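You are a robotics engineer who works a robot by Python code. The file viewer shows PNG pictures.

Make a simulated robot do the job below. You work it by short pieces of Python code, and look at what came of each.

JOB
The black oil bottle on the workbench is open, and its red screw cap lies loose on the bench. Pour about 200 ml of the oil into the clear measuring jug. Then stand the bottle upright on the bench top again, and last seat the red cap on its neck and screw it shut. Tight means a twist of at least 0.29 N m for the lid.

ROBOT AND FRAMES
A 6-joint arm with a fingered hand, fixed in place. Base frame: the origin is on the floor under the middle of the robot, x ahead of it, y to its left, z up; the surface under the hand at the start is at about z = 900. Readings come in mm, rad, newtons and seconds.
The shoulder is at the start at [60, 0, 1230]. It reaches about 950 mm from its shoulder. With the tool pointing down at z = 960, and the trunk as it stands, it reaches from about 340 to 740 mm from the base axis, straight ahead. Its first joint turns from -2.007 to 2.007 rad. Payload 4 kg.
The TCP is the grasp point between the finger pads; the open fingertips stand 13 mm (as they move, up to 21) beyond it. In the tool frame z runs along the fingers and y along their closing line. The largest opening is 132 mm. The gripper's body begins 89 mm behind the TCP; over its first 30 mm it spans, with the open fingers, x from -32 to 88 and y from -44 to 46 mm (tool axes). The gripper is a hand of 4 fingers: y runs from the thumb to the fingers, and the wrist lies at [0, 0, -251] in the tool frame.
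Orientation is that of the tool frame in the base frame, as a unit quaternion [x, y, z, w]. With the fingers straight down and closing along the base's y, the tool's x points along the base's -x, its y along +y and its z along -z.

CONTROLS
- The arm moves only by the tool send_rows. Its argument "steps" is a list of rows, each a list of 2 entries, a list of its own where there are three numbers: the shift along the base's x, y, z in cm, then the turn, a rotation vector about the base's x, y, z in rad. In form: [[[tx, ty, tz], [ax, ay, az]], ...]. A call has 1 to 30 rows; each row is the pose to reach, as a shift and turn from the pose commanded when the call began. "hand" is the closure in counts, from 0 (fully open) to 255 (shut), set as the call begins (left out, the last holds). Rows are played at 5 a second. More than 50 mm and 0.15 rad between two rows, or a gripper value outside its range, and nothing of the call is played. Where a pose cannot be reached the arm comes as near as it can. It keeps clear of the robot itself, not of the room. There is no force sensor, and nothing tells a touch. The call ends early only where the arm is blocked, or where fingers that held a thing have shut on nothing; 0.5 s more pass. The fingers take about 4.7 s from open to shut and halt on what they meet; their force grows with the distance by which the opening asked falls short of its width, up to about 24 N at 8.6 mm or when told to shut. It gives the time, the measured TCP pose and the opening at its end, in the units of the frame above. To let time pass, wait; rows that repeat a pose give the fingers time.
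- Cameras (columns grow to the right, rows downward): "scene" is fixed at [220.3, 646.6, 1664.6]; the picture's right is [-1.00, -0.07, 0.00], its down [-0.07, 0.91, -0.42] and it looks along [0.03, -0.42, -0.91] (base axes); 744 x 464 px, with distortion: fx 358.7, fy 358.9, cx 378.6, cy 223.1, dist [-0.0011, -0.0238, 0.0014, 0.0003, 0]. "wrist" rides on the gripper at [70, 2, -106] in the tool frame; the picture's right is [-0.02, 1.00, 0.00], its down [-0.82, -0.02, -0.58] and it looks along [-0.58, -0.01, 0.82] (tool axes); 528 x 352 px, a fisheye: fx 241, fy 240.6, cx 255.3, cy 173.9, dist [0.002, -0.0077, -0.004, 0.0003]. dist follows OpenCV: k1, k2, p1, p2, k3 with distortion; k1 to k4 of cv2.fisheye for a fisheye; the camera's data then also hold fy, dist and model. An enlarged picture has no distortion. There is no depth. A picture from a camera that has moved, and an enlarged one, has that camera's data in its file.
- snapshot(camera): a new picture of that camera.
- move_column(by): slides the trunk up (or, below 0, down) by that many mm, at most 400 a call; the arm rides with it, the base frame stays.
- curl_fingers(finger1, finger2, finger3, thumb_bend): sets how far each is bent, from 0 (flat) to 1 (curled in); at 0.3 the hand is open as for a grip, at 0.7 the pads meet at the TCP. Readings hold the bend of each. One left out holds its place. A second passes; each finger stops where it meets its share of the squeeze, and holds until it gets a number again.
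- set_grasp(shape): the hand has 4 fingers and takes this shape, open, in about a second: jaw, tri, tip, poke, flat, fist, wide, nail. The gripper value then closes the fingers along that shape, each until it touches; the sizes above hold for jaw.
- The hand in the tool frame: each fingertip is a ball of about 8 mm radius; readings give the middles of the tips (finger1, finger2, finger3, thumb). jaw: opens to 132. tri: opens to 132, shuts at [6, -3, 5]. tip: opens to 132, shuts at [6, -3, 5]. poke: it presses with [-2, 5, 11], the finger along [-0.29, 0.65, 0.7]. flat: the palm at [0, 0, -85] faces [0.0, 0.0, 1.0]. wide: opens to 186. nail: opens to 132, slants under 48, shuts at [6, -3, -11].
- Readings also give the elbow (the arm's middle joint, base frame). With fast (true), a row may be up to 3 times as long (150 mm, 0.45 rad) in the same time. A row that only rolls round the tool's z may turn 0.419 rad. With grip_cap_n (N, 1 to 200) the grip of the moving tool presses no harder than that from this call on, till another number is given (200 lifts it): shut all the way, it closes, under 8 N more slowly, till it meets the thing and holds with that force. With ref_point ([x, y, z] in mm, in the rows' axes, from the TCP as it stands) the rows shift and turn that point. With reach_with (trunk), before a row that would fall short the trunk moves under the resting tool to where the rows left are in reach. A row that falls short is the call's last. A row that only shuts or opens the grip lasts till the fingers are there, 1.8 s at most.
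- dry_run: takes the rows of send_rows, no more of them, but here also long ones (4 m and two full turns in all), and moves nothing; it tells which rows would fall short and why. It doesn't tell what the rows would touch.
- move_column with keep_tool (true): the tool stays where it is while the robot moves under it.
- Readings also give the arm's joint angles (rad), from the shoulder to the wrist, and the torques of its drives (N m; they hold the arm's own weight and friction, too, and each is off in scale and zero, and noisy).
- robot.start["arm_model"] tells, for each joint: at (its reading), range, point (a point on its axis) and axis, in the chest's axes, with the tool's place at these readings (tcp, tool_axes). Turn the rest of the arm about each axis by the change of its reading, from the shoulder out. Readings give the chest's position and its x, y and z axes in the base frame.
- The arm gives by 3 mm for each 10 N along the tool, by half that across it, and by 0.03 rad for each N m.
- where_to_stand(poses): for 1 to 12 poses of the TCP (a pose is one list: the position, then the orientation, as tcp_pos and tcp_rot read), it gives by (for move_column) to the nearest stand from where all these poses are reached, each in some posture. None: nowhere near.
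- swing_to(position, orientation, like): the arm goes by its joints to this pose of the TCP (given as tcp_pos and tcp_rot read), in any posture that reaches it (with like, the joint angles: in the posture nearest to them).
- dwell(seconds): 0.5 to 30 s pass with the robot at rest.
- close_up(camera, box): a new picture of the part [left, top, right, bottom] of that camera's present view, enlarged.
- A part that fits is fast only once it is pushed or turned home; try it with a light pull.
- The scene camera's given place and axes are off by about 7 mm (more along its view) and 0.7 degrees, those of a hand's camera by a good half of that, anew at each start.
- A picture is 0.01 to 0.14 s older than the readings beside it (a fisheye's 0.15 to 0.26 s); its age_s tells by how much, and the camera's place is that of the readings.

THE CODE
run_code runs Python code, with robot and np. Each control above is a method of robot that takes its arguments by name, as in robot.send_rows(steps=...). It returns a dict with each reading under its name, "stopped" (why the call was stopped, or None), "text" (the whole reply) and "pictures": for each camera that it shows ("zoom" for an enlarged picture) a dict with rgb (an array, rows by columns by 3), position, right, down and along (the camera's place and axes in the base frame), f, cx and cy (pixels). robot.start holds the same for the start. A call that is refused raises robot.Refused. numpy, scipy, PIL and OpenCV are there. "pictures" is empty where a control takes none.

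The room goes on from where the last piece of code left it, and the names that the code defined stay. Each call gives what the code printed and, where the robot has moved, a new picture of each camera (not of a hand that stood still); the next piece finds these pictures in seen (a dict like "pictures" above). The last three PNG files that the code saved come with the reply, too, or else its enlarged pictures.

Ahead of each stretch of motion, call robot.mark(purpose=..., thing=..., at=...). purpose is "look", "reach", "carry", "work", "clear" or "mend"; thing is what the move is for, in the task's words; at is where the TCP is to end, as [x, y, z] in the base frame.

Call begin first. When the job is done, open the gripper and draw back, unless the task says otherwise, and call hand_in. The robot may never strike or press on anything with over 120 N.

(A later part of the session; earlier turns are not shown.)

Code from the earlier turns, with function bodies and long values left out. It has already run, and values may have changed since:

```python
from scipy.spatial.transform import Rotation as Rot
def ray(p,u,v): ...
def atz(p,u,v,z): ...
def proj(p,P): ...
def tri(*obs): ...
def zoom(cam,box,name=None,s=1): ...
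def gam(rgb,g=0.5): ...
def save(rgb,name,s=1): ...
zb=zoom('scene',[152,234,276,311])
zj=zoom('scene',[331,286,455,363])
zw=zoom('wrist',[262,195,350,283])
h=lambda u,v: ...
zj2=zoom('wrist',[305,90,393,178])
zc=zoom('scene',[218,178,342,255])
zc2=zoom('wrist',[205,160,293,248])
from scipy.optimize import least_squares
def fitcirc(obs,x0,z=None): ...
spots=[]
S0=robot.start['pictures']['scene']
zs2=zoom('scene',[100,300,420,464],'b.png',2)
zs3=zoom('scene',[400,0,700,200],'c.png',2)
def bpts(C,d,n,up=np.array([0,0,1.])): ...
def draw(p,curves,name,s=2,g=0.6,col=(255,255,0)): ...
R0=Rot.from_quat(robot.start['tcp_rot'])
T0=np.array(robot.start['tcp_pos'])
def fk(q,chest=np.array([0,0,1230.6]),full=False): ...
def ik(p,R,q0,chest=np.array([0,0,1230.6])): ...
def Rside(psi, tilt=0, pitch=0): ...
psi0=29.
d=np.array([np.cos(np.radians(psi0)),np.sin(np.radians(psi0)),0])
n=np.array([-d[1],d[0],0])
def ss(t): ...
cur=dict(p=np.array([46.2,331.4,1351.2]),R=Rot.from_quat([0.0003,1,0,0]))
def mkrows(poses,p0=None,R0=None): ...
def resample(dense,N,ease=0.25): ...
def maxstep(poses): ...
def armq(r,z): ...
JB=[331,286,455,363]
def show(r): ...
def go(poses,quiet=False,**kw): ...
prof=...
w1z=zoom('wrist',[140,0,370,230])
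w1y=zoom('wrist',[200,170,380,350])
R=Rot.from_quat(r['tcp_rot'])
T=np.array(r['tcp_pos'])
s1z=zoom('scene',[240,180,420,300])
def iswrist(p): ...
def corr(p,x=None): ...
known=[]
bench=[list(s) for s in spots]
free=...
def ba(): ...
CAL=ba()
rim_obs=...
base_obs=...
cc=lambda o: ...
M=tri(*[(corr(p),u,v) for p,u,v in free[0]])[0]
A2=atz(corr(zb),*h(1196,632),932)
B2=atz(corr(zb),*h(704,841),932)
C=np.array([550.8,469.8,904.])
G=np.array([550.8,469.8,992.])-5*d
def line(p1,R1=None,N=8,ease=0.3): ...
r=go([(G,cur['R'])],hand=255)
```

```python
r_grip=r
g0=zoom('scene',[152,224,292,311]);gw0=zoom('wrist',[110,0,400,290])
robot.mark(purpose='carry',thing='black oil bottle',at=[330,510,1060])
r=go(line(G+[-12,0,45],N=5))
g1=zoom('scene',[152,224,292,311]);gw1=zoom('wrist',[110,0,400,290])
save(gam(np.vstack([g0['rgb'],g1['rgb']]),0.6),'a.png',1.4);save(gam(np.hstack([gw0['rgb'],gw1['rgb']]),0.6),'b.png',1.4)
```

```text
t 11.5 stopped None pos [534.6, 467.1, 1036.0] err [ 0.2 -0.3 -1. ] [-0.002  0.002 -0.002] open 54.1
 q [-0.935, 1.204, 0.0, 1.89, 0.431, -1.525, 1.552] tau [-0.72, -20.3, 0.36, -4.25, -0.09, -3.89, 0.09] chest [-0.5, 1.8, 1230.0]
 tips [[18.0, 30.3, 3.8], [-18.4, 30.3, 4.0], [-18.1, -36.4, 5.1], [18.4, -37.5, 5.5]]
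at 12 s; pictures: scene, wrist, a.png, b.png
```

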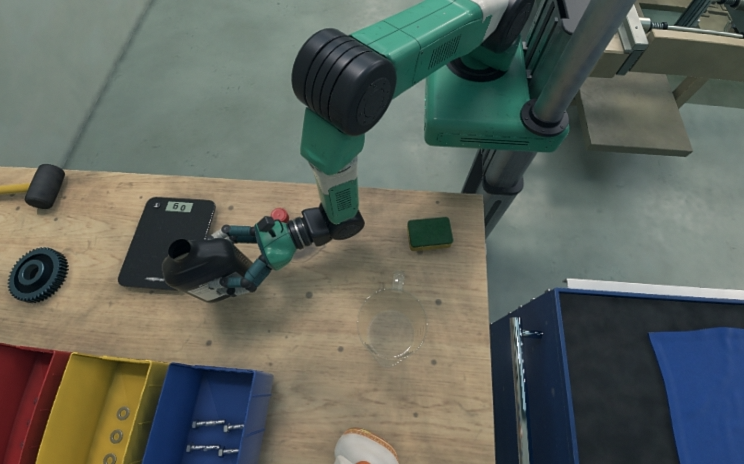

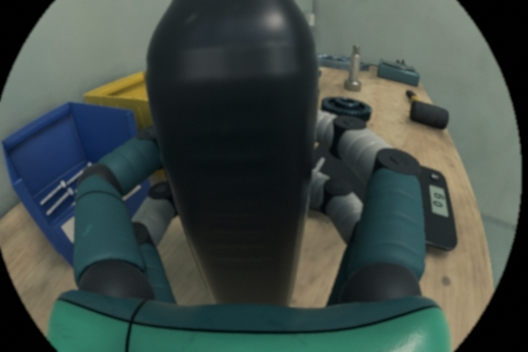

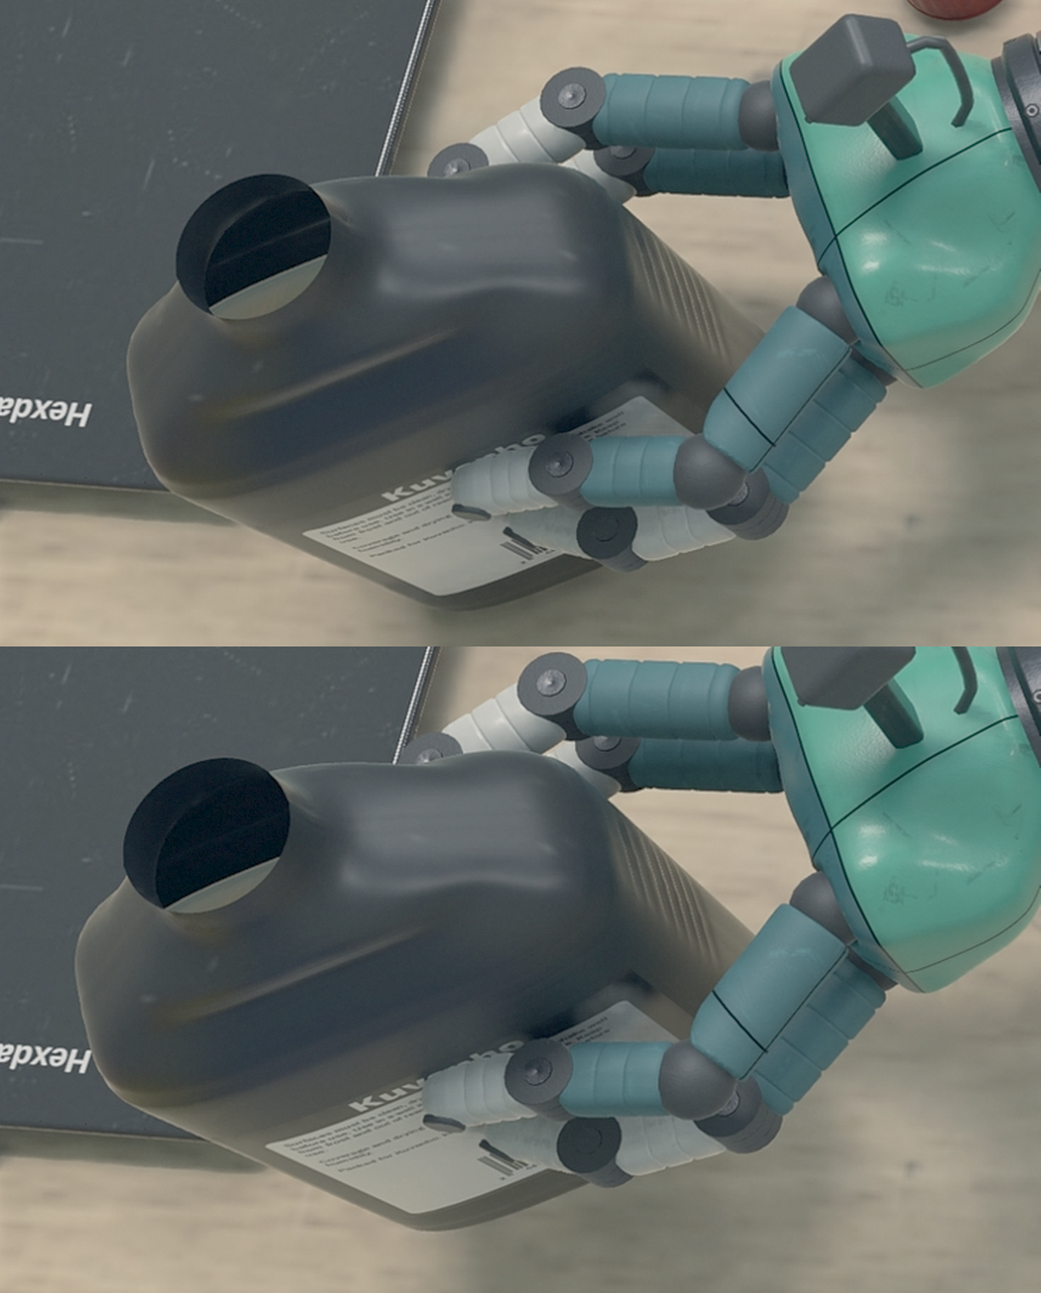

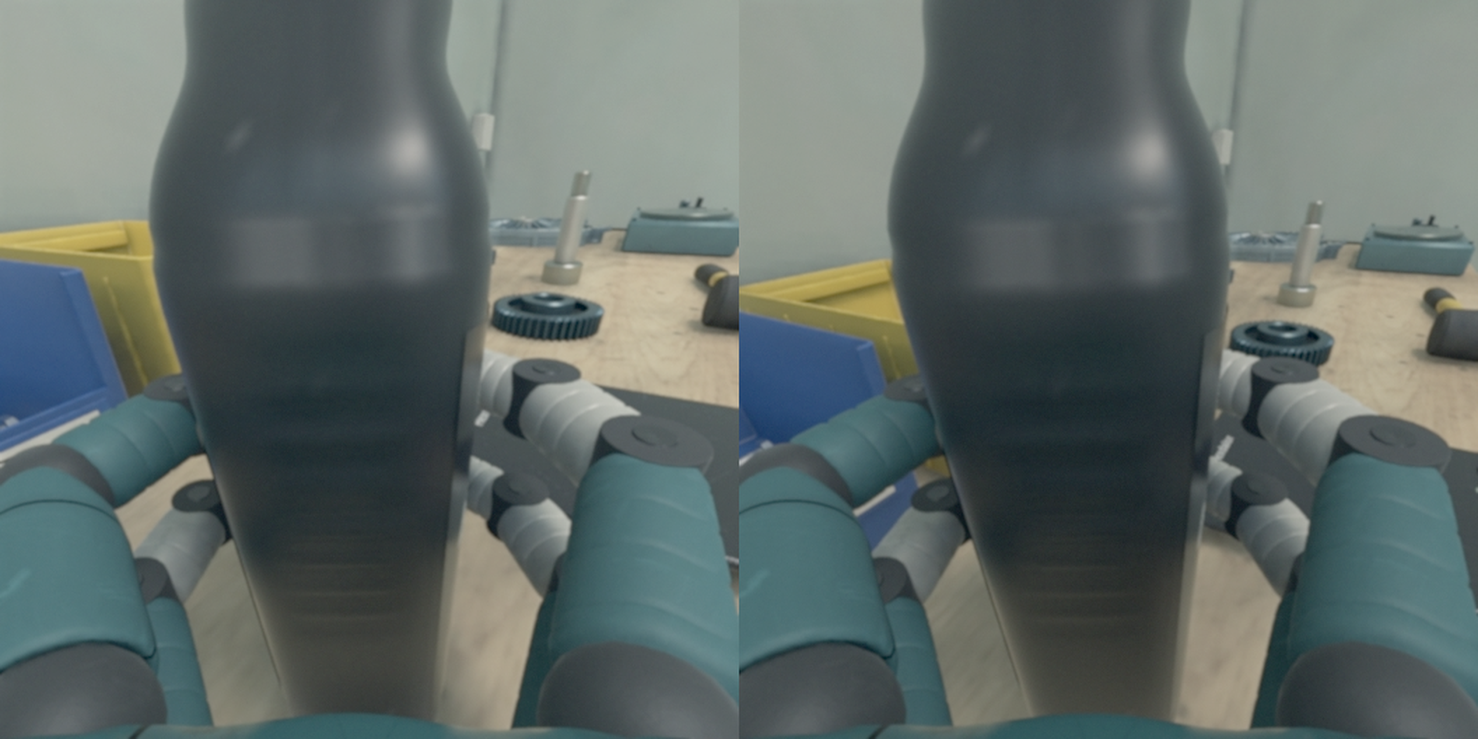

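```python
P=np.array(prof,float)
gx,gy,gh=np.meshgrid(np.arange(-58,58,2.)+1,np.arange(-28,28,1.)+.5,np.arange(2,210,1.)+.5,indexing='ij')
a_=np.interp(gh,P[:,0],P[:,1])-1;b_=np.interp(gh,P[:,0],P[:,2])-1;e_=np.interp(gh,P[:,0],P[:,3])
ins=(abs(gx/a_)**e_+abs(gy/b_)**e_)<1
print('cap',ins.sum()*2/1000,'at137',(ins&(gh<137)).sum()*2/1000)
for th in (30,45,55,60,65,70,72,74,76,78,80,82,84,86):
    t=np.radians(th);print(th,round((ins&((gh-209.5)*np.cos(t)-(gy-16)*np.sin(t)<0)).sum()*2/1000),end='; ')
J=np.array([203.2,540.7,1048.4]);LIP=np.array([122,-19.8,5.]);PSI=80
U=np.array([-np.sin(np.radians(PSI)),np.cos(np.radians(PSI)),0])
def pourpose(th):
    R=Rside(PSI,th);L=J+U*np.interp(th,[40,55,70,90],[-42,-30,-26,-24]);L[2]=np.interp(th,[40,55,70,80,90],[1118,1097,1086,1081,1077])
    return L-R.apply(LIP),R
hs=np.arange(0,209.6,4);bp=[]
t=np.linspace(0,2*np.pi,48)
for hh in hs:
    a,b,e=[np.interp(hh,P[:,0],P[:,k]) for k in (1,2,3)]
    bp.append(np.stack([np.full(48,hh-88),-3.3+(b+1.5)*np.sign(np.sin(t))*abs(np.sin(t))**(2/e),5+a*np.sign(np.cos(t))*abs(np.cos(t))**(2/e)],1))
bp=np.vstack(bp)
hp=np.array([[x,s*y,z] for x in(-30,30) for s in(-1,1) for y,z in[(47,13),(58,-15),(68,-45),(46,-89),(46,-140),(45,-250)]]+[[90,y,z] for y in(-18,18) for z in(-125,-85)],float)
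tt=np.linspace(0,2*np.pi,90)
jug=np.vstack([np.stack([J[0]+rr*np.cos(tt),J[1]+rr*np.sin(tt),np.full(90,zz)],1) for zz,rr in zip(np.linspace(906,1049,15),np.linspace(50,61,15))]+[np.array([[x,y,1042] for x in (185,210) for y in (440,455,470)])])
from scipy.spatial import cKDTree
jt=cKDTree(jug)
def clear(p,R): return jt.query(p+R.apply(bp))[0].min().round(),jt.query(p+R.apply(hp))[0].min().round()
print()
p55,R55=pourpose(55)
dense=[]
for t in np.linspace(0,1,101):
    p=cur['p']+(p55-cur['p'])*(1-(1-t)**1.7);p[2]=cur['p'][2]+(p55[2]-cur['p'][2])*t+6*np.sin(np.pi*t)
    dense.append((p,Rside(psi0+(PSI-psi0)*(1-(1-t)**2),55*np.clip((t-0.3)/0.7,0,1)**1.8)))
path2=resample(dense,24,0.25);print(maxstep(path2))
q=np.array(r['joint angles'])
for p,R in path2[1::2]+[pourpose(th) for th in (60,65,70,75,80,85,90)]:
    q,ok=ik(p,R,q);print(p.round(),clear(p,R),(p+R.apply(bp))[:,1].max().round(),q.round(2),ok)
print(robot.dry_run(steps=mkrows(path2+[pourpose(th) for th in (62,70,77,84,90)]))['text'])
```

```text
cap 979.856 at137 753.552
30 972; 45 962; 55 941; 60 919; 65 887; 70 836; 72 807; 74 771; 76 723; 78 660; 80 580; 82 496; 84 413; 86 330; 
(np.float64(17.2), 0.096)
[ 529.  469. 1037.] (np.float64(220.0), np.float64(104.0)) 521.0 [-0.93  1.2   0.    1.91  0.4  -1.54  1.56] True
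[ 513.  472. 1039.] (np.float64(206.0), np.float64(109.0)) 527.0 [-0.92  1.19  0.    1.96  0.3  -1.58  1.57] True
[ 487.  478. 1041.] (np.float64(182.0), np.float64(123.0)) 537.0 [-0.9   1.18  0.    2.03  0.14 -1.64  1.58] True
[ 454.  486. 1043.] (np.float64(153.0), np.float64(118.0)) 548.0 [-0.87  1.18  0.    2.09 -0.06 -1.69  1.56] True
[ 421.  493. 1045.] (np.float64(124.0), np.float64(89.0)) 558.0 [-0.84  1.17  0.    2.12 -0.25 -1.72  1.5 ] True
[ 392.  500. 1046.] (np.float64(97.0), np.float64(62.0)) 567.0 [-0.83  1.17  0.    2.14 -0.39 -1.73  1.36] True
[ 371.  505. 1046.] (np.float64(72.0), np.float64(43.0)) 573.0 [-0.82  1.17  0.    2.15 -0.48 -1.73  1.19] True
[ 356.  508. 1046.] (np.float64(51.0), np.float64(32.0)) 577.0 [-0.83  1.17  0.    2.15 -0.53 -1.73  1.  ] True
[ 347.  510. 1045.] (np.float64(33.0), np.float64(26.0)) 580.0 [-0.83  1.17  0.    2.15 -0.56 -1.73  0.8 ] True
[ 343.  511. 1044.] (np.float64(21.0), np.float64(25.0)) 581.0 [-0.83  1.18  0.    2.15 -0.57 -1.73  0.64] True
[ 342.  511. 1043.] (np.float64(14.0), np.float64(27.0)) 582.0 [-0.84  1.18  0.    2.15 -0.57 -1.73  0.54] True
[ 341.  511. 1043.] (np.float64(11.0), np.float64(28.0)) 582.0 [-0.84  1.18  0.    2.15 -0.57 -1.73  0.51] True
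[ 344.  511. 1049.] (np.float64(12.0), np.float64(33.0)) 581.0 [-0.83  1.16  0.    2.16 -0.57 -1.72  0.43] True
[ 346.  510. 1056.] (np.float64(13.0), np.float64(38.0)) 581.0 [-0.82  1.14  0.    2.16 -0.58 -1.71  0.35] True
[ 348.  510. 1063.] (np.float64(13.0), np.float64(43.0)) 581.0 [-0.82  1.12  0.    2.17 -0.58 -1.7   0.26] True
[ 349.  510. 1071.] (np.float64(15.0), np.float64(47.0)) 581.0 [-0.82  1.1   0.    2.18 -0.58 -1.69  0.18] True
[ 349.  510. 1079.] (np.float64(16.0), np.float64(49.0)) 581.0 [-0.82  1.08  0.    2.19 -0.58 -1.68  0.1 ] True
[ 348.  510. 1088.] (np.float64(18.0), np.float64(49.0)) 581.0 [-0.82  1.05  0.    2.21 -0.58 -1.67  0.02] True
[ 346.  510. 1097.] (np.float64(19.0), np.float64(49.0)) 581.0 [-0.83  1.03  0.    2.22 -0.57 -1.66 -0.06] True
every row is in reach
fingertips at the last pose, as now bent (base frame): [[329.0, 517.0, 1126.0], [365.0, 511.0, 1126.0], [365.0, 512.0, 1060.0], [329.0, 518.0, 1059.0]]
at 12 s; pictures: scene, wrist
```

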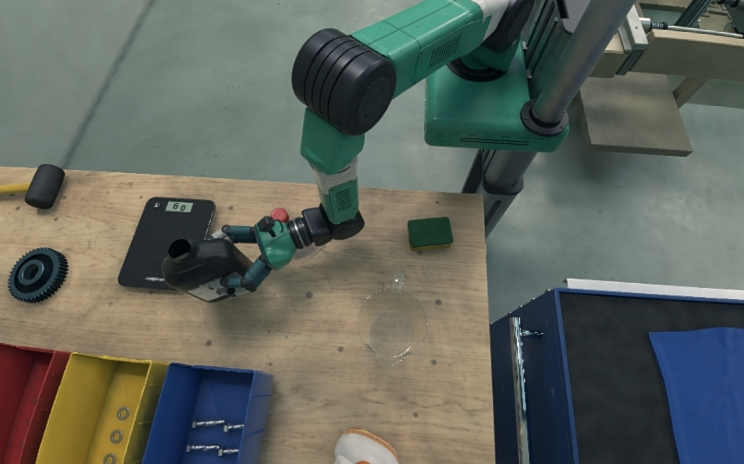

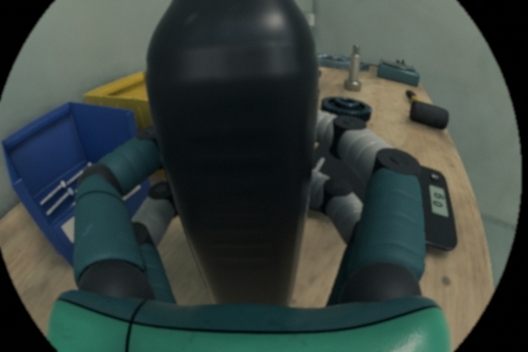

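```python
def pourpose(th):
    R=Rside(PSI,th);L=J+U*np.interp(th,[40,55,70,90],[-42,-30,-26,-24]);L[2]=np.interp(th,[40,55,70,80,90],[1125,1103,1090,1084,1080])
    return L-R.apply(LIP),R
p50,R50=pourpose(50);print(clear(p50,R50))
dense=[]
for t in np.linspace(0,1,101):
    p=cur['p']+(p50-cur['p'])*(1-(1-t)**1.7);p[2]=cur['p'][2]+(p50[2]-cur['p'][2])*t+6*np.sin(np.pi*t)
    dense.append((p,Rside(psi0+(PSI-psi0)*(1-(1-t)**2),50*np.clip((t-0.3)/0.7,0,1)**1.8)))
path2=resample(dense,23,0.3)
robot.mark(purpose='carry',thing='black oil bottle',at=p50.tolist())
r=go(path2);TH=50
def bcurves(r):
    R=Rot.from_quat(r['tcp_rot']);T=np.array(r['tcp_pos'])
    return bpts(T+R.apply([-88,-3.3,5]),R.apply([0,0,1]),R.apply([0,-1,0]),R.apply([1,0,0]))
def circ(c,rr,z): return np.stack([c[0]+rr*np.cos(tt),c[1]+rr*np.sin(tt),np.full(90,z)],1)
z=zoom('scene',[260,260,460,385]);draw(corr(z),[bcurves(r)[k] for k in (1,4,9)]+[circ(J,59.6,1048.4)],'a.png')
gw2=zoom('wrist',[110,0,400,290]);save(gam(np.hstack([gw1['rgb'],gw2['rgb']]),0.6),'b.png',1.4)
wz=zoom('wrist',[0,0,200,200]);draw(corr(wz),[circ(J,59.6,1048.4),circ(J,49,906)],'c.png',g=0.8)
```

```text
(np.float64(19.0), np.float64(24.0))
t 16.5 stopped None pos [340.7, 512.2, 1045.2] err [ 0.3  0.8 -1.9] [-0.002  0.002 -0.001] open 54.9
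 q [-0.838, 1.168, 0.0, 2.159, -0.565, -1.726, 0.602] tau [-0.86, -19.38, 0.53, -1.93, -0.34, -3.88, -0.04] chest [-0.6, 1.7, 1230.0]
 tips [[18.1, 29.4, 3.9], [-18.4, 30.3, 4.0], [-18.3, -37.5, 5.8], [18.8, -37.9, 4.7]]
at 17 s; pictures: scene, wrist, a.png, b.png, c.png
```

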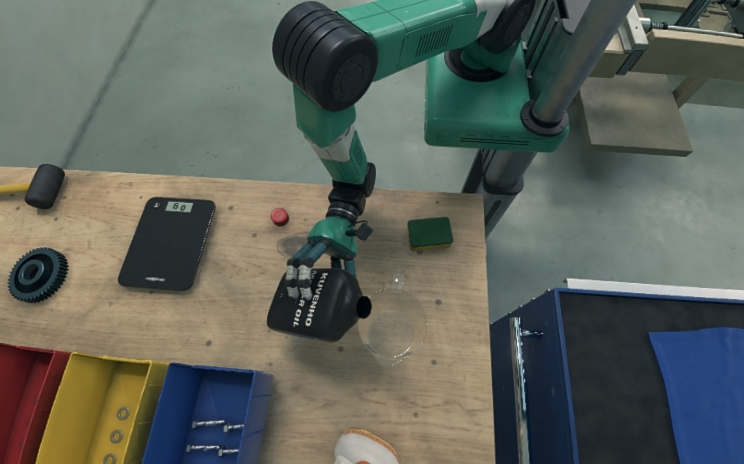

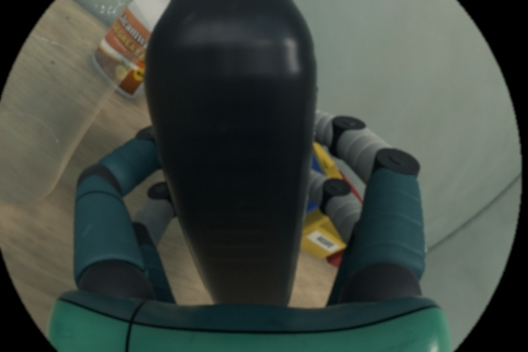

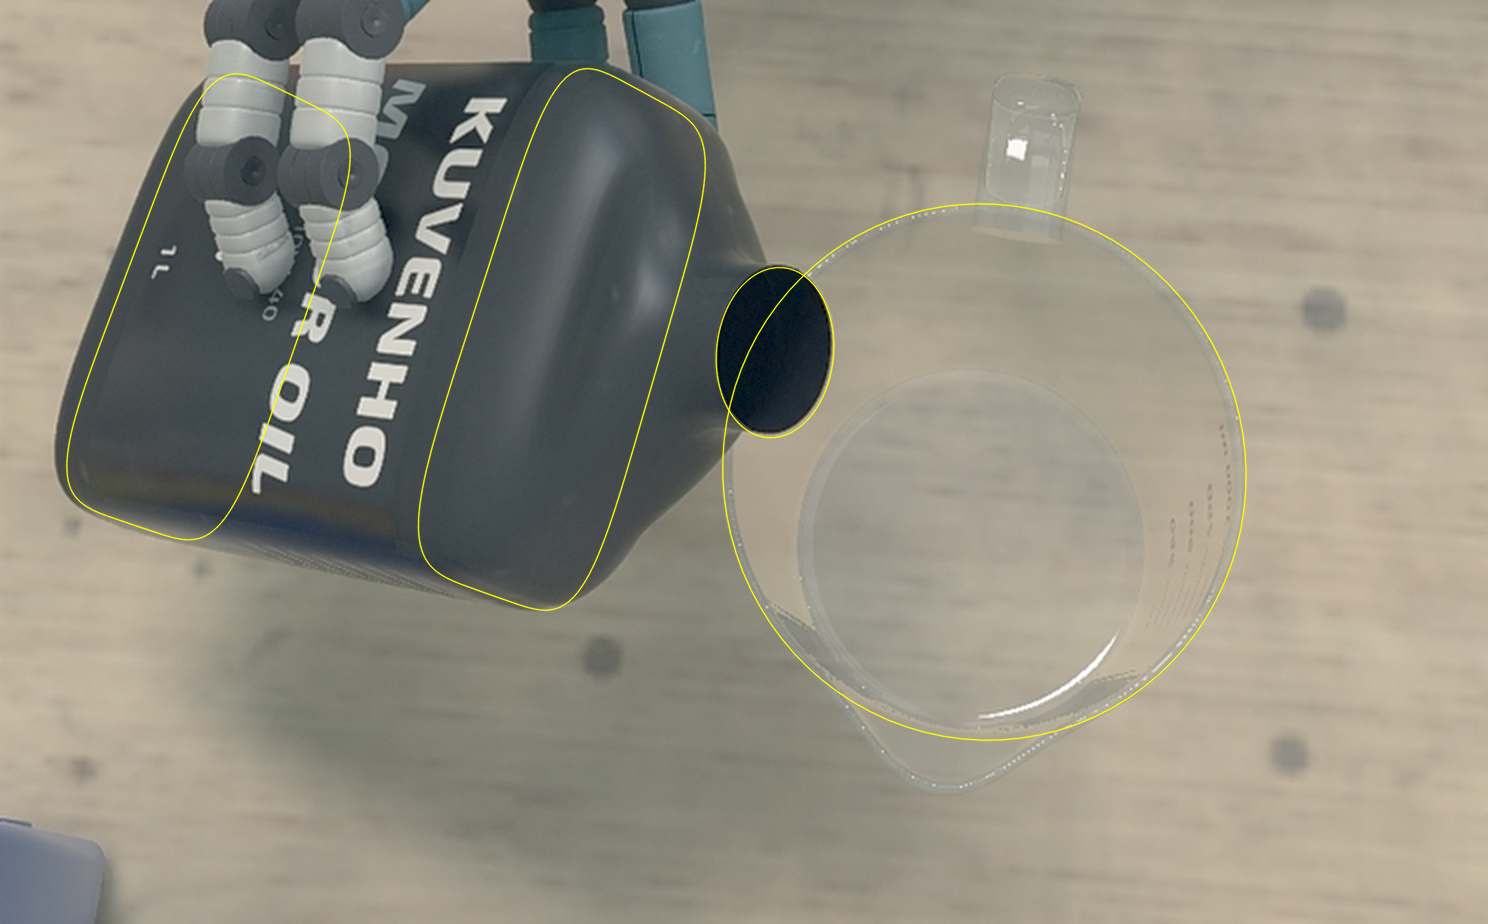

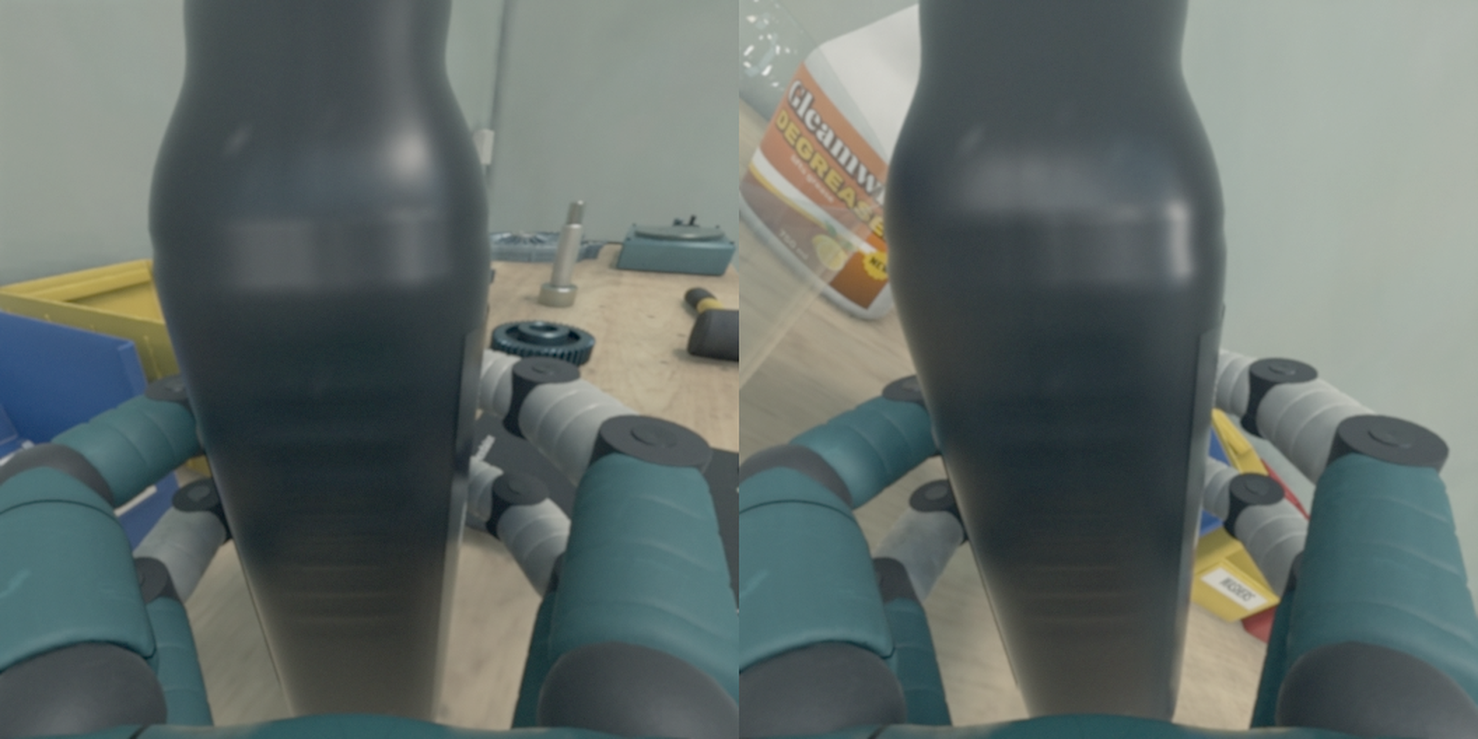

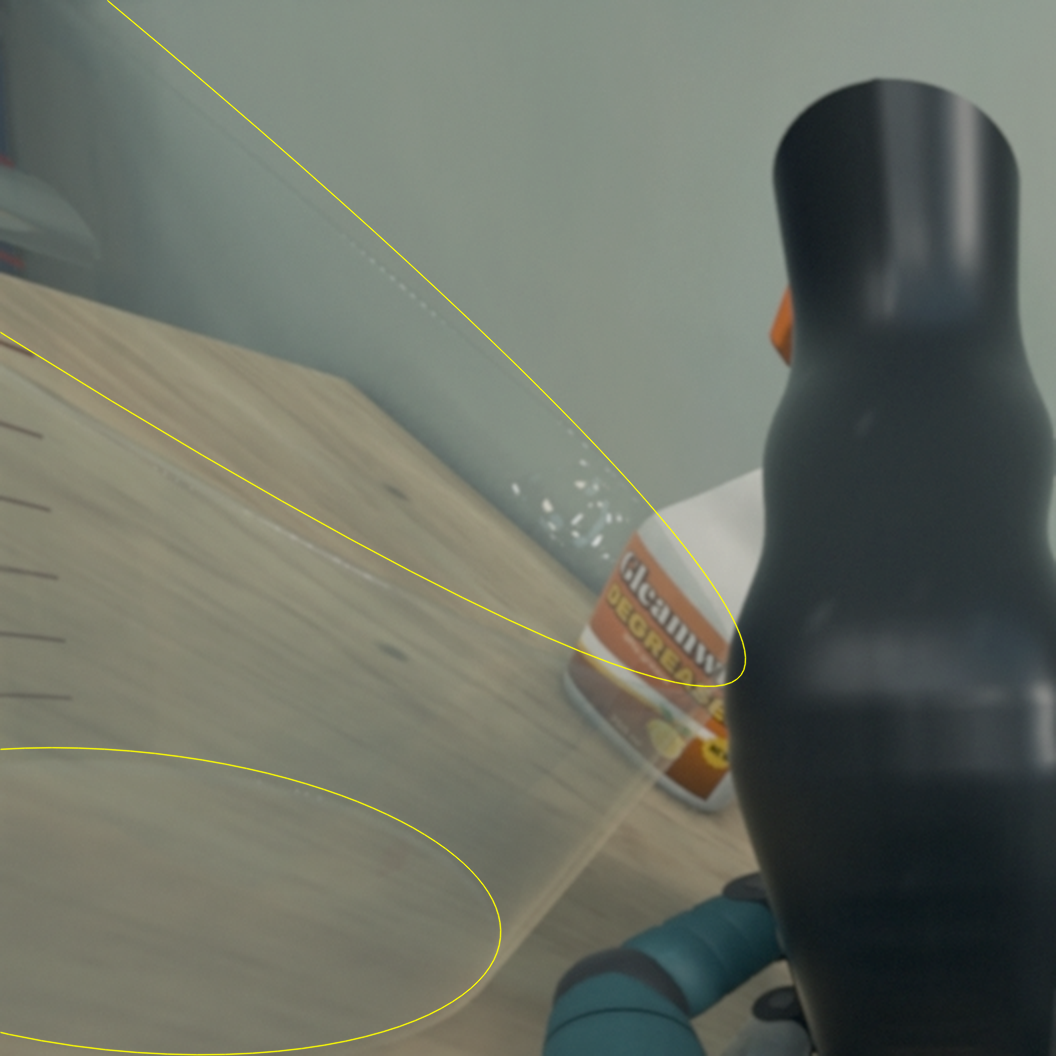

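```python
zV=lambda V: np.interp(V,[0,125,250,500,750,1000],[908.6,924.9,940.7,970.5,998,1024.5])
rZ=lambda z: 48.6+(z-908.6)*0.068
def tilt(to,N,quiet=False):
    global TH
    r=go([pourpose(TH+(to-TH)*k/N) for k in range(1,N+1)],quiet=quiet);TH=to
    return r
def look(Vs=()):
    global ls,lw
    ls=zoom('scene',JB);lw=zoom('wrist',[0,0,180,170])
    draw(corr(ls),[circ(J,rZ(zV(V)),zV(V))[50:66] for V in Vs],'a.png',g=0.8)
    draw(corr(lw),[circ(J,rZ(zV(V)),zV(V))[15:35] for V in Vs],'b.png',g=0.8)
robot.mark(purpose='work',thing='pour the oil into the measuring jug',at=pourpose(78)[0].tolist())
r=tilt(61,9);look()
```

```text
t 18.6 stopped None pos [344.0, 510.2, 1055.6] err [-0.8 -0.4 -0.4] [-0.002  0.004  0.001] open 54.6
 q [-0.829, 1.143, 0.0, 2.168, -0.574, -1.71, 0.419] tau [-0.82, -18.85, 0.05, -2.16, -0.22, -4.08, -0.08] chest [-0.8, 1.6, 1230.0]
 tips [[18.1, 29.4, 3.9], [-18.3, 28.0, 4.5], [-18.3, -37.5, 5.8], [18.8, -37.9, 4.7]]
at 19 s; pictures: scene, wrist, a.png, b.png
```

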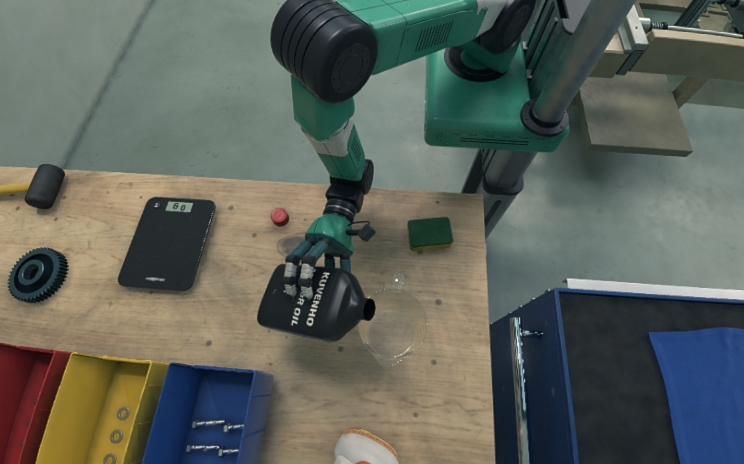

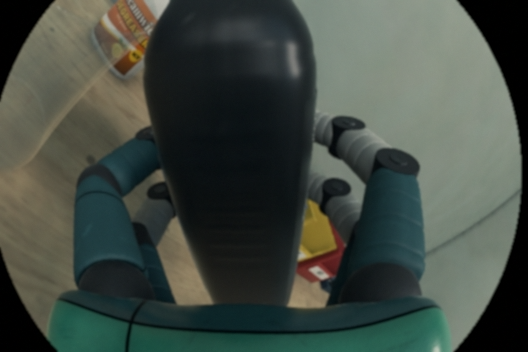

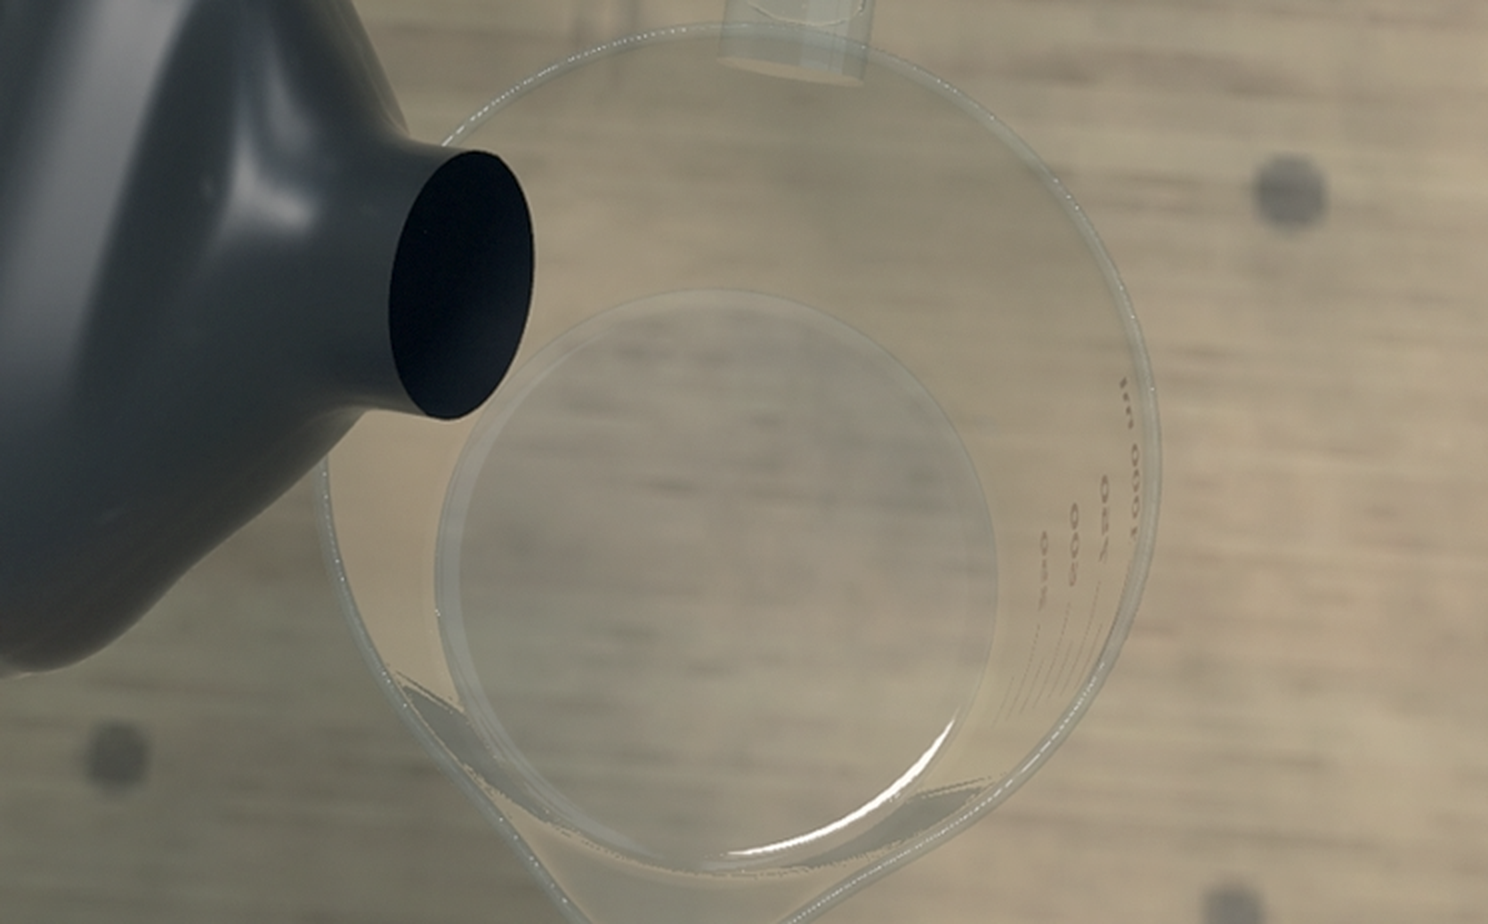

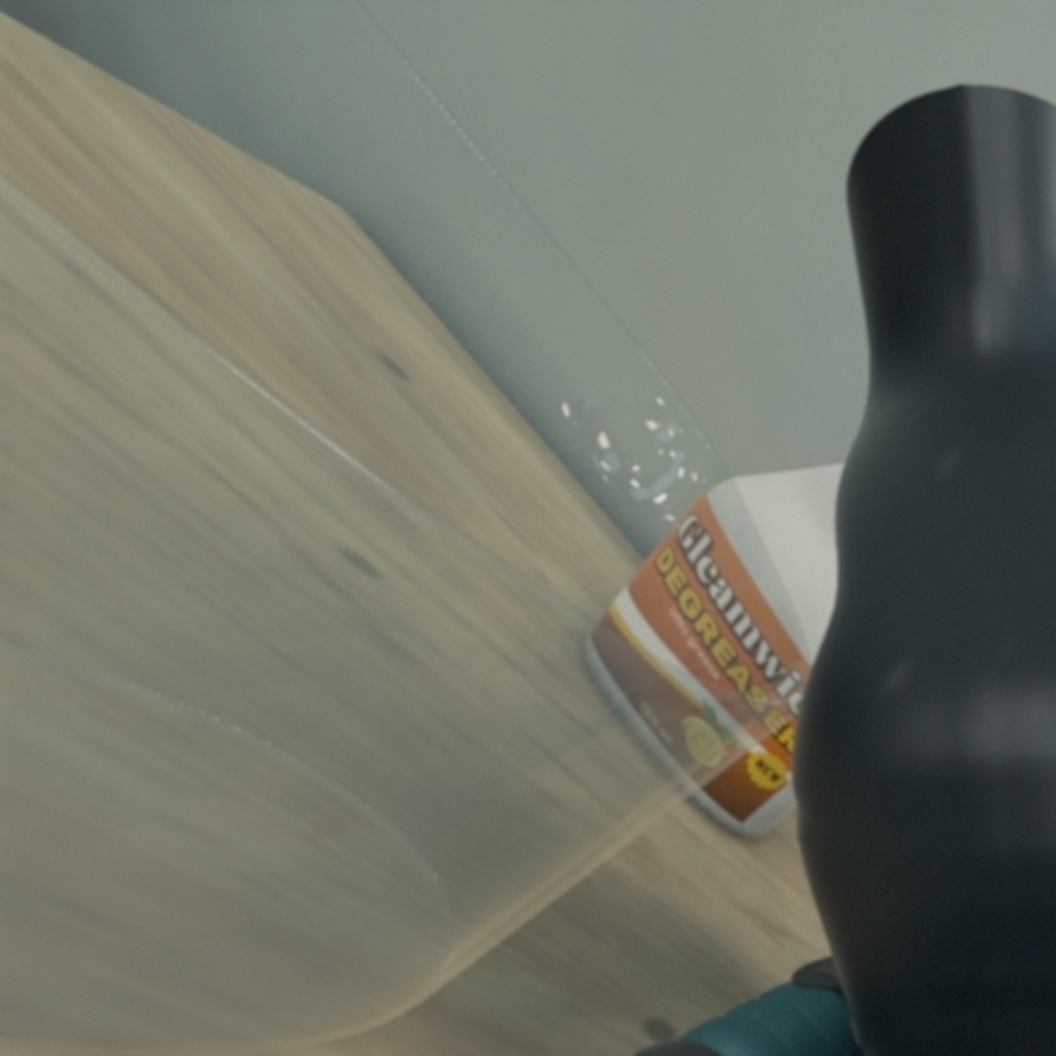

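```python
r=tilt(67,7);look()
```

```text
t 20.7 stopped None pos [346.1, 511.6, 1061.7] err [-0.8  1.3 -1.5] [-0.005 -0.002  0.001] open 54.6
 q [-0.827, 1.124, 0.0, 2.171, -0.574, -1.696, 0.318] tau [-1.27, -19.12, 0.78, -2.25, -0.2, -3.99, -0.03] chest [-0.7, 1.8, 1230.0]
 tips [[18.1, 29.4, 3.9], [-18.3, 28.0, 4.5], [-18.3, -37.5, 5.8], [18.8, -37.9, 4.7]]
at 21 s; pictures: scene, wrist, a.png, b.png
```

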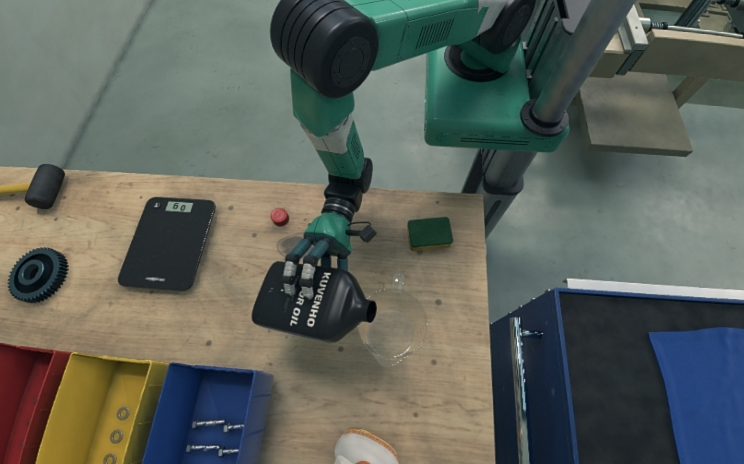

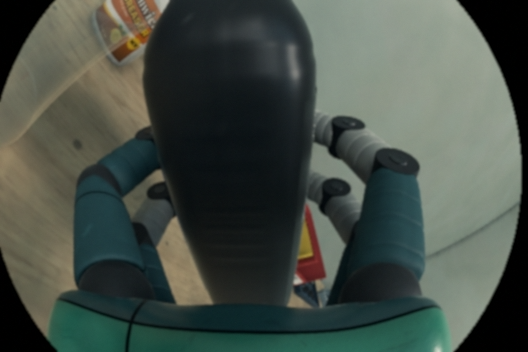

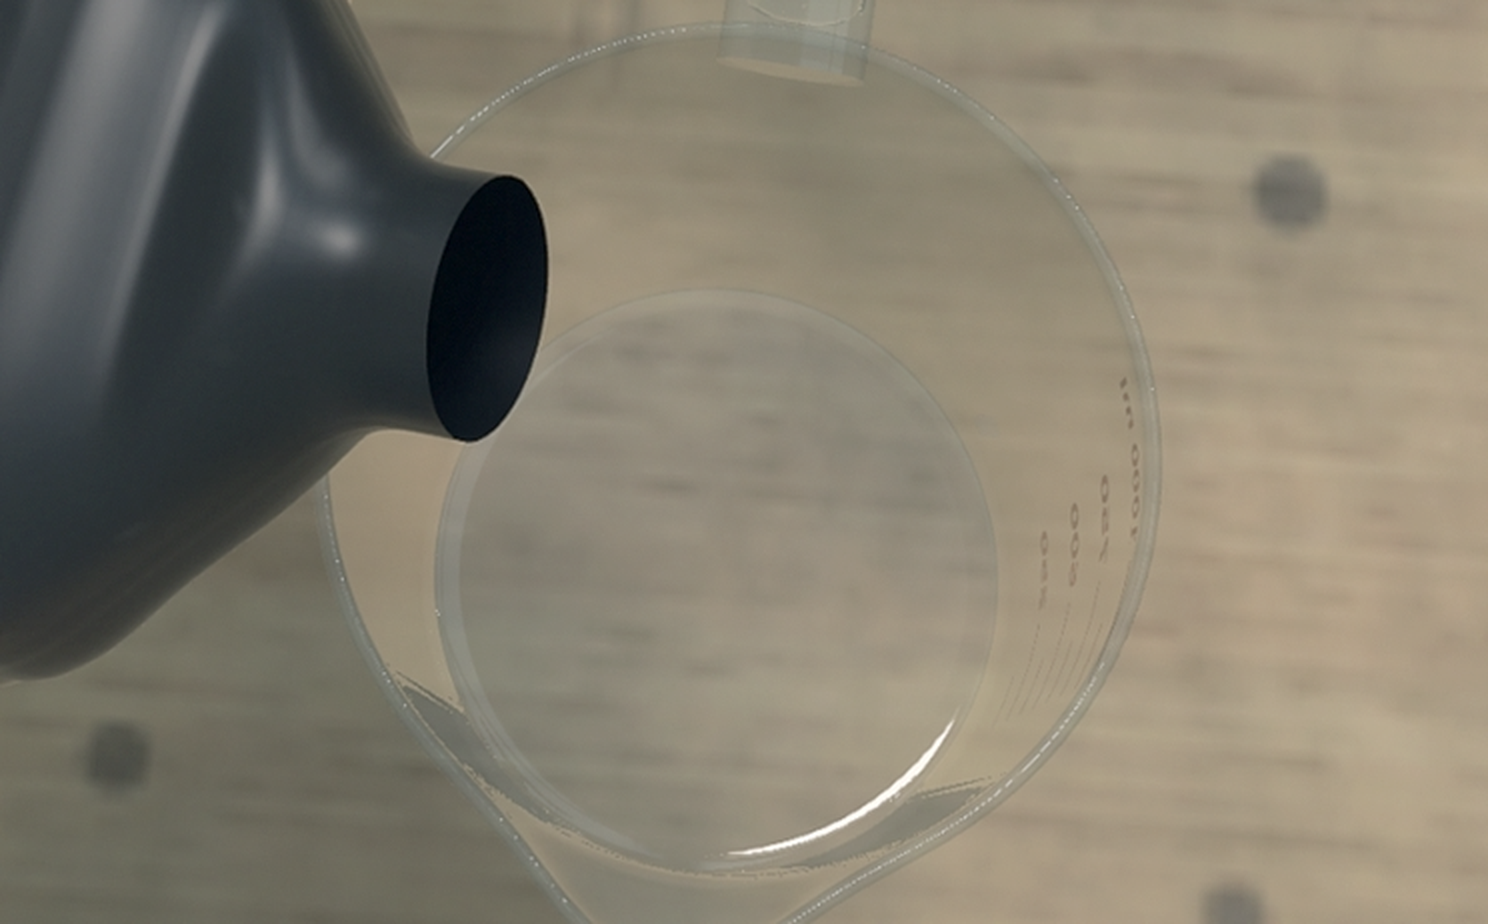

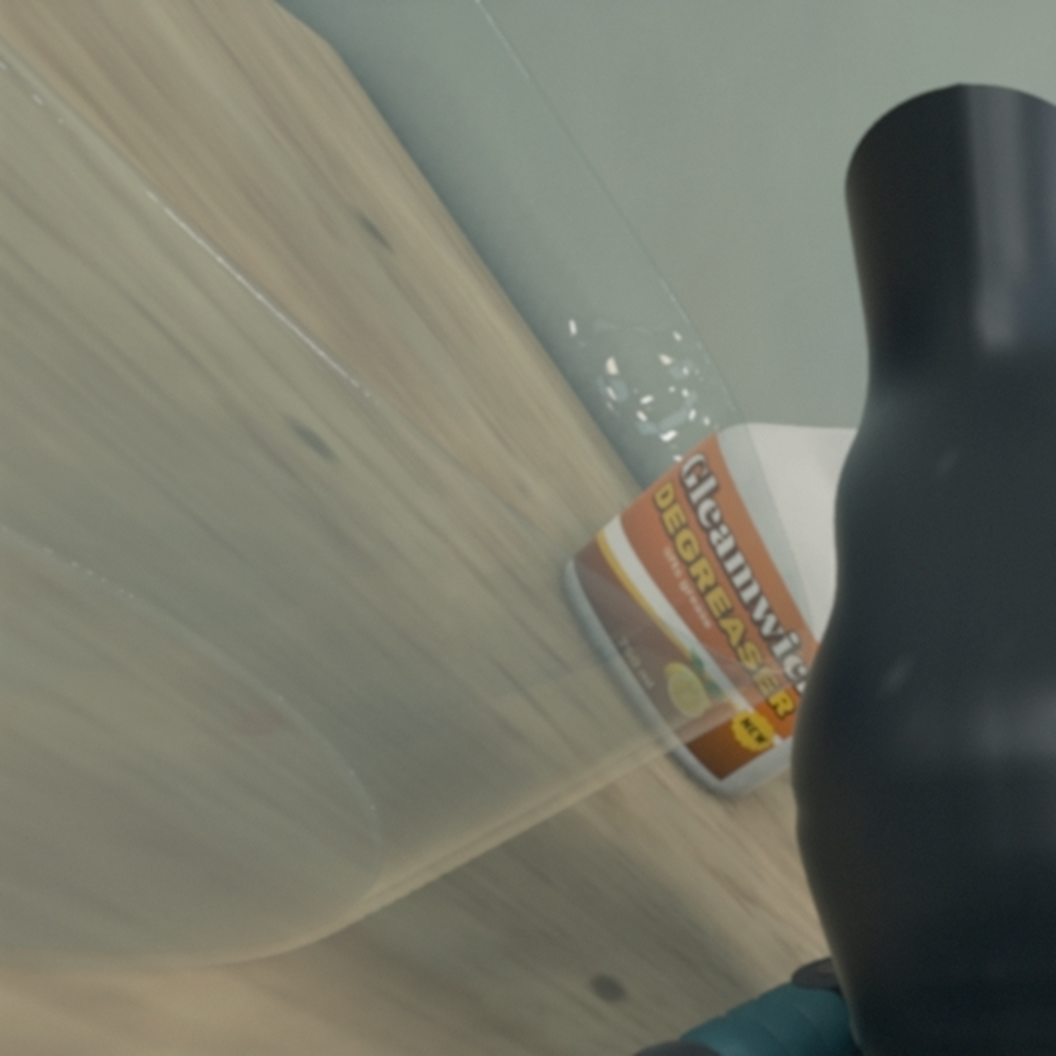

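```python
ref67=ls['rgb'].copy()
r=tilt(71,6);look()
```

```text
t 22.3 stopped None pos [348.3, 510.3, 1068.0] err [ 0.5  0.2 -0.4] [-0.002  0.001  0.001] open 54.1
 q [-0.82, 1.11, 0.0, 2.18, -0.579, -1.693, 0.253] tau [-1.0, -18.37, 0.11, -2.89, -0.27, -3.93, 0.07] chest [-0.6, 1.8, 1230.0]
 tips [[18.5, 27.8, 3.9], [-18.3, 28.0, 4.5], [-18.2, -38.0, 4.6], [18.8, -37.9, 4.7]]
at 23 s; pictures: scene, wrist, a.png, b.png
```

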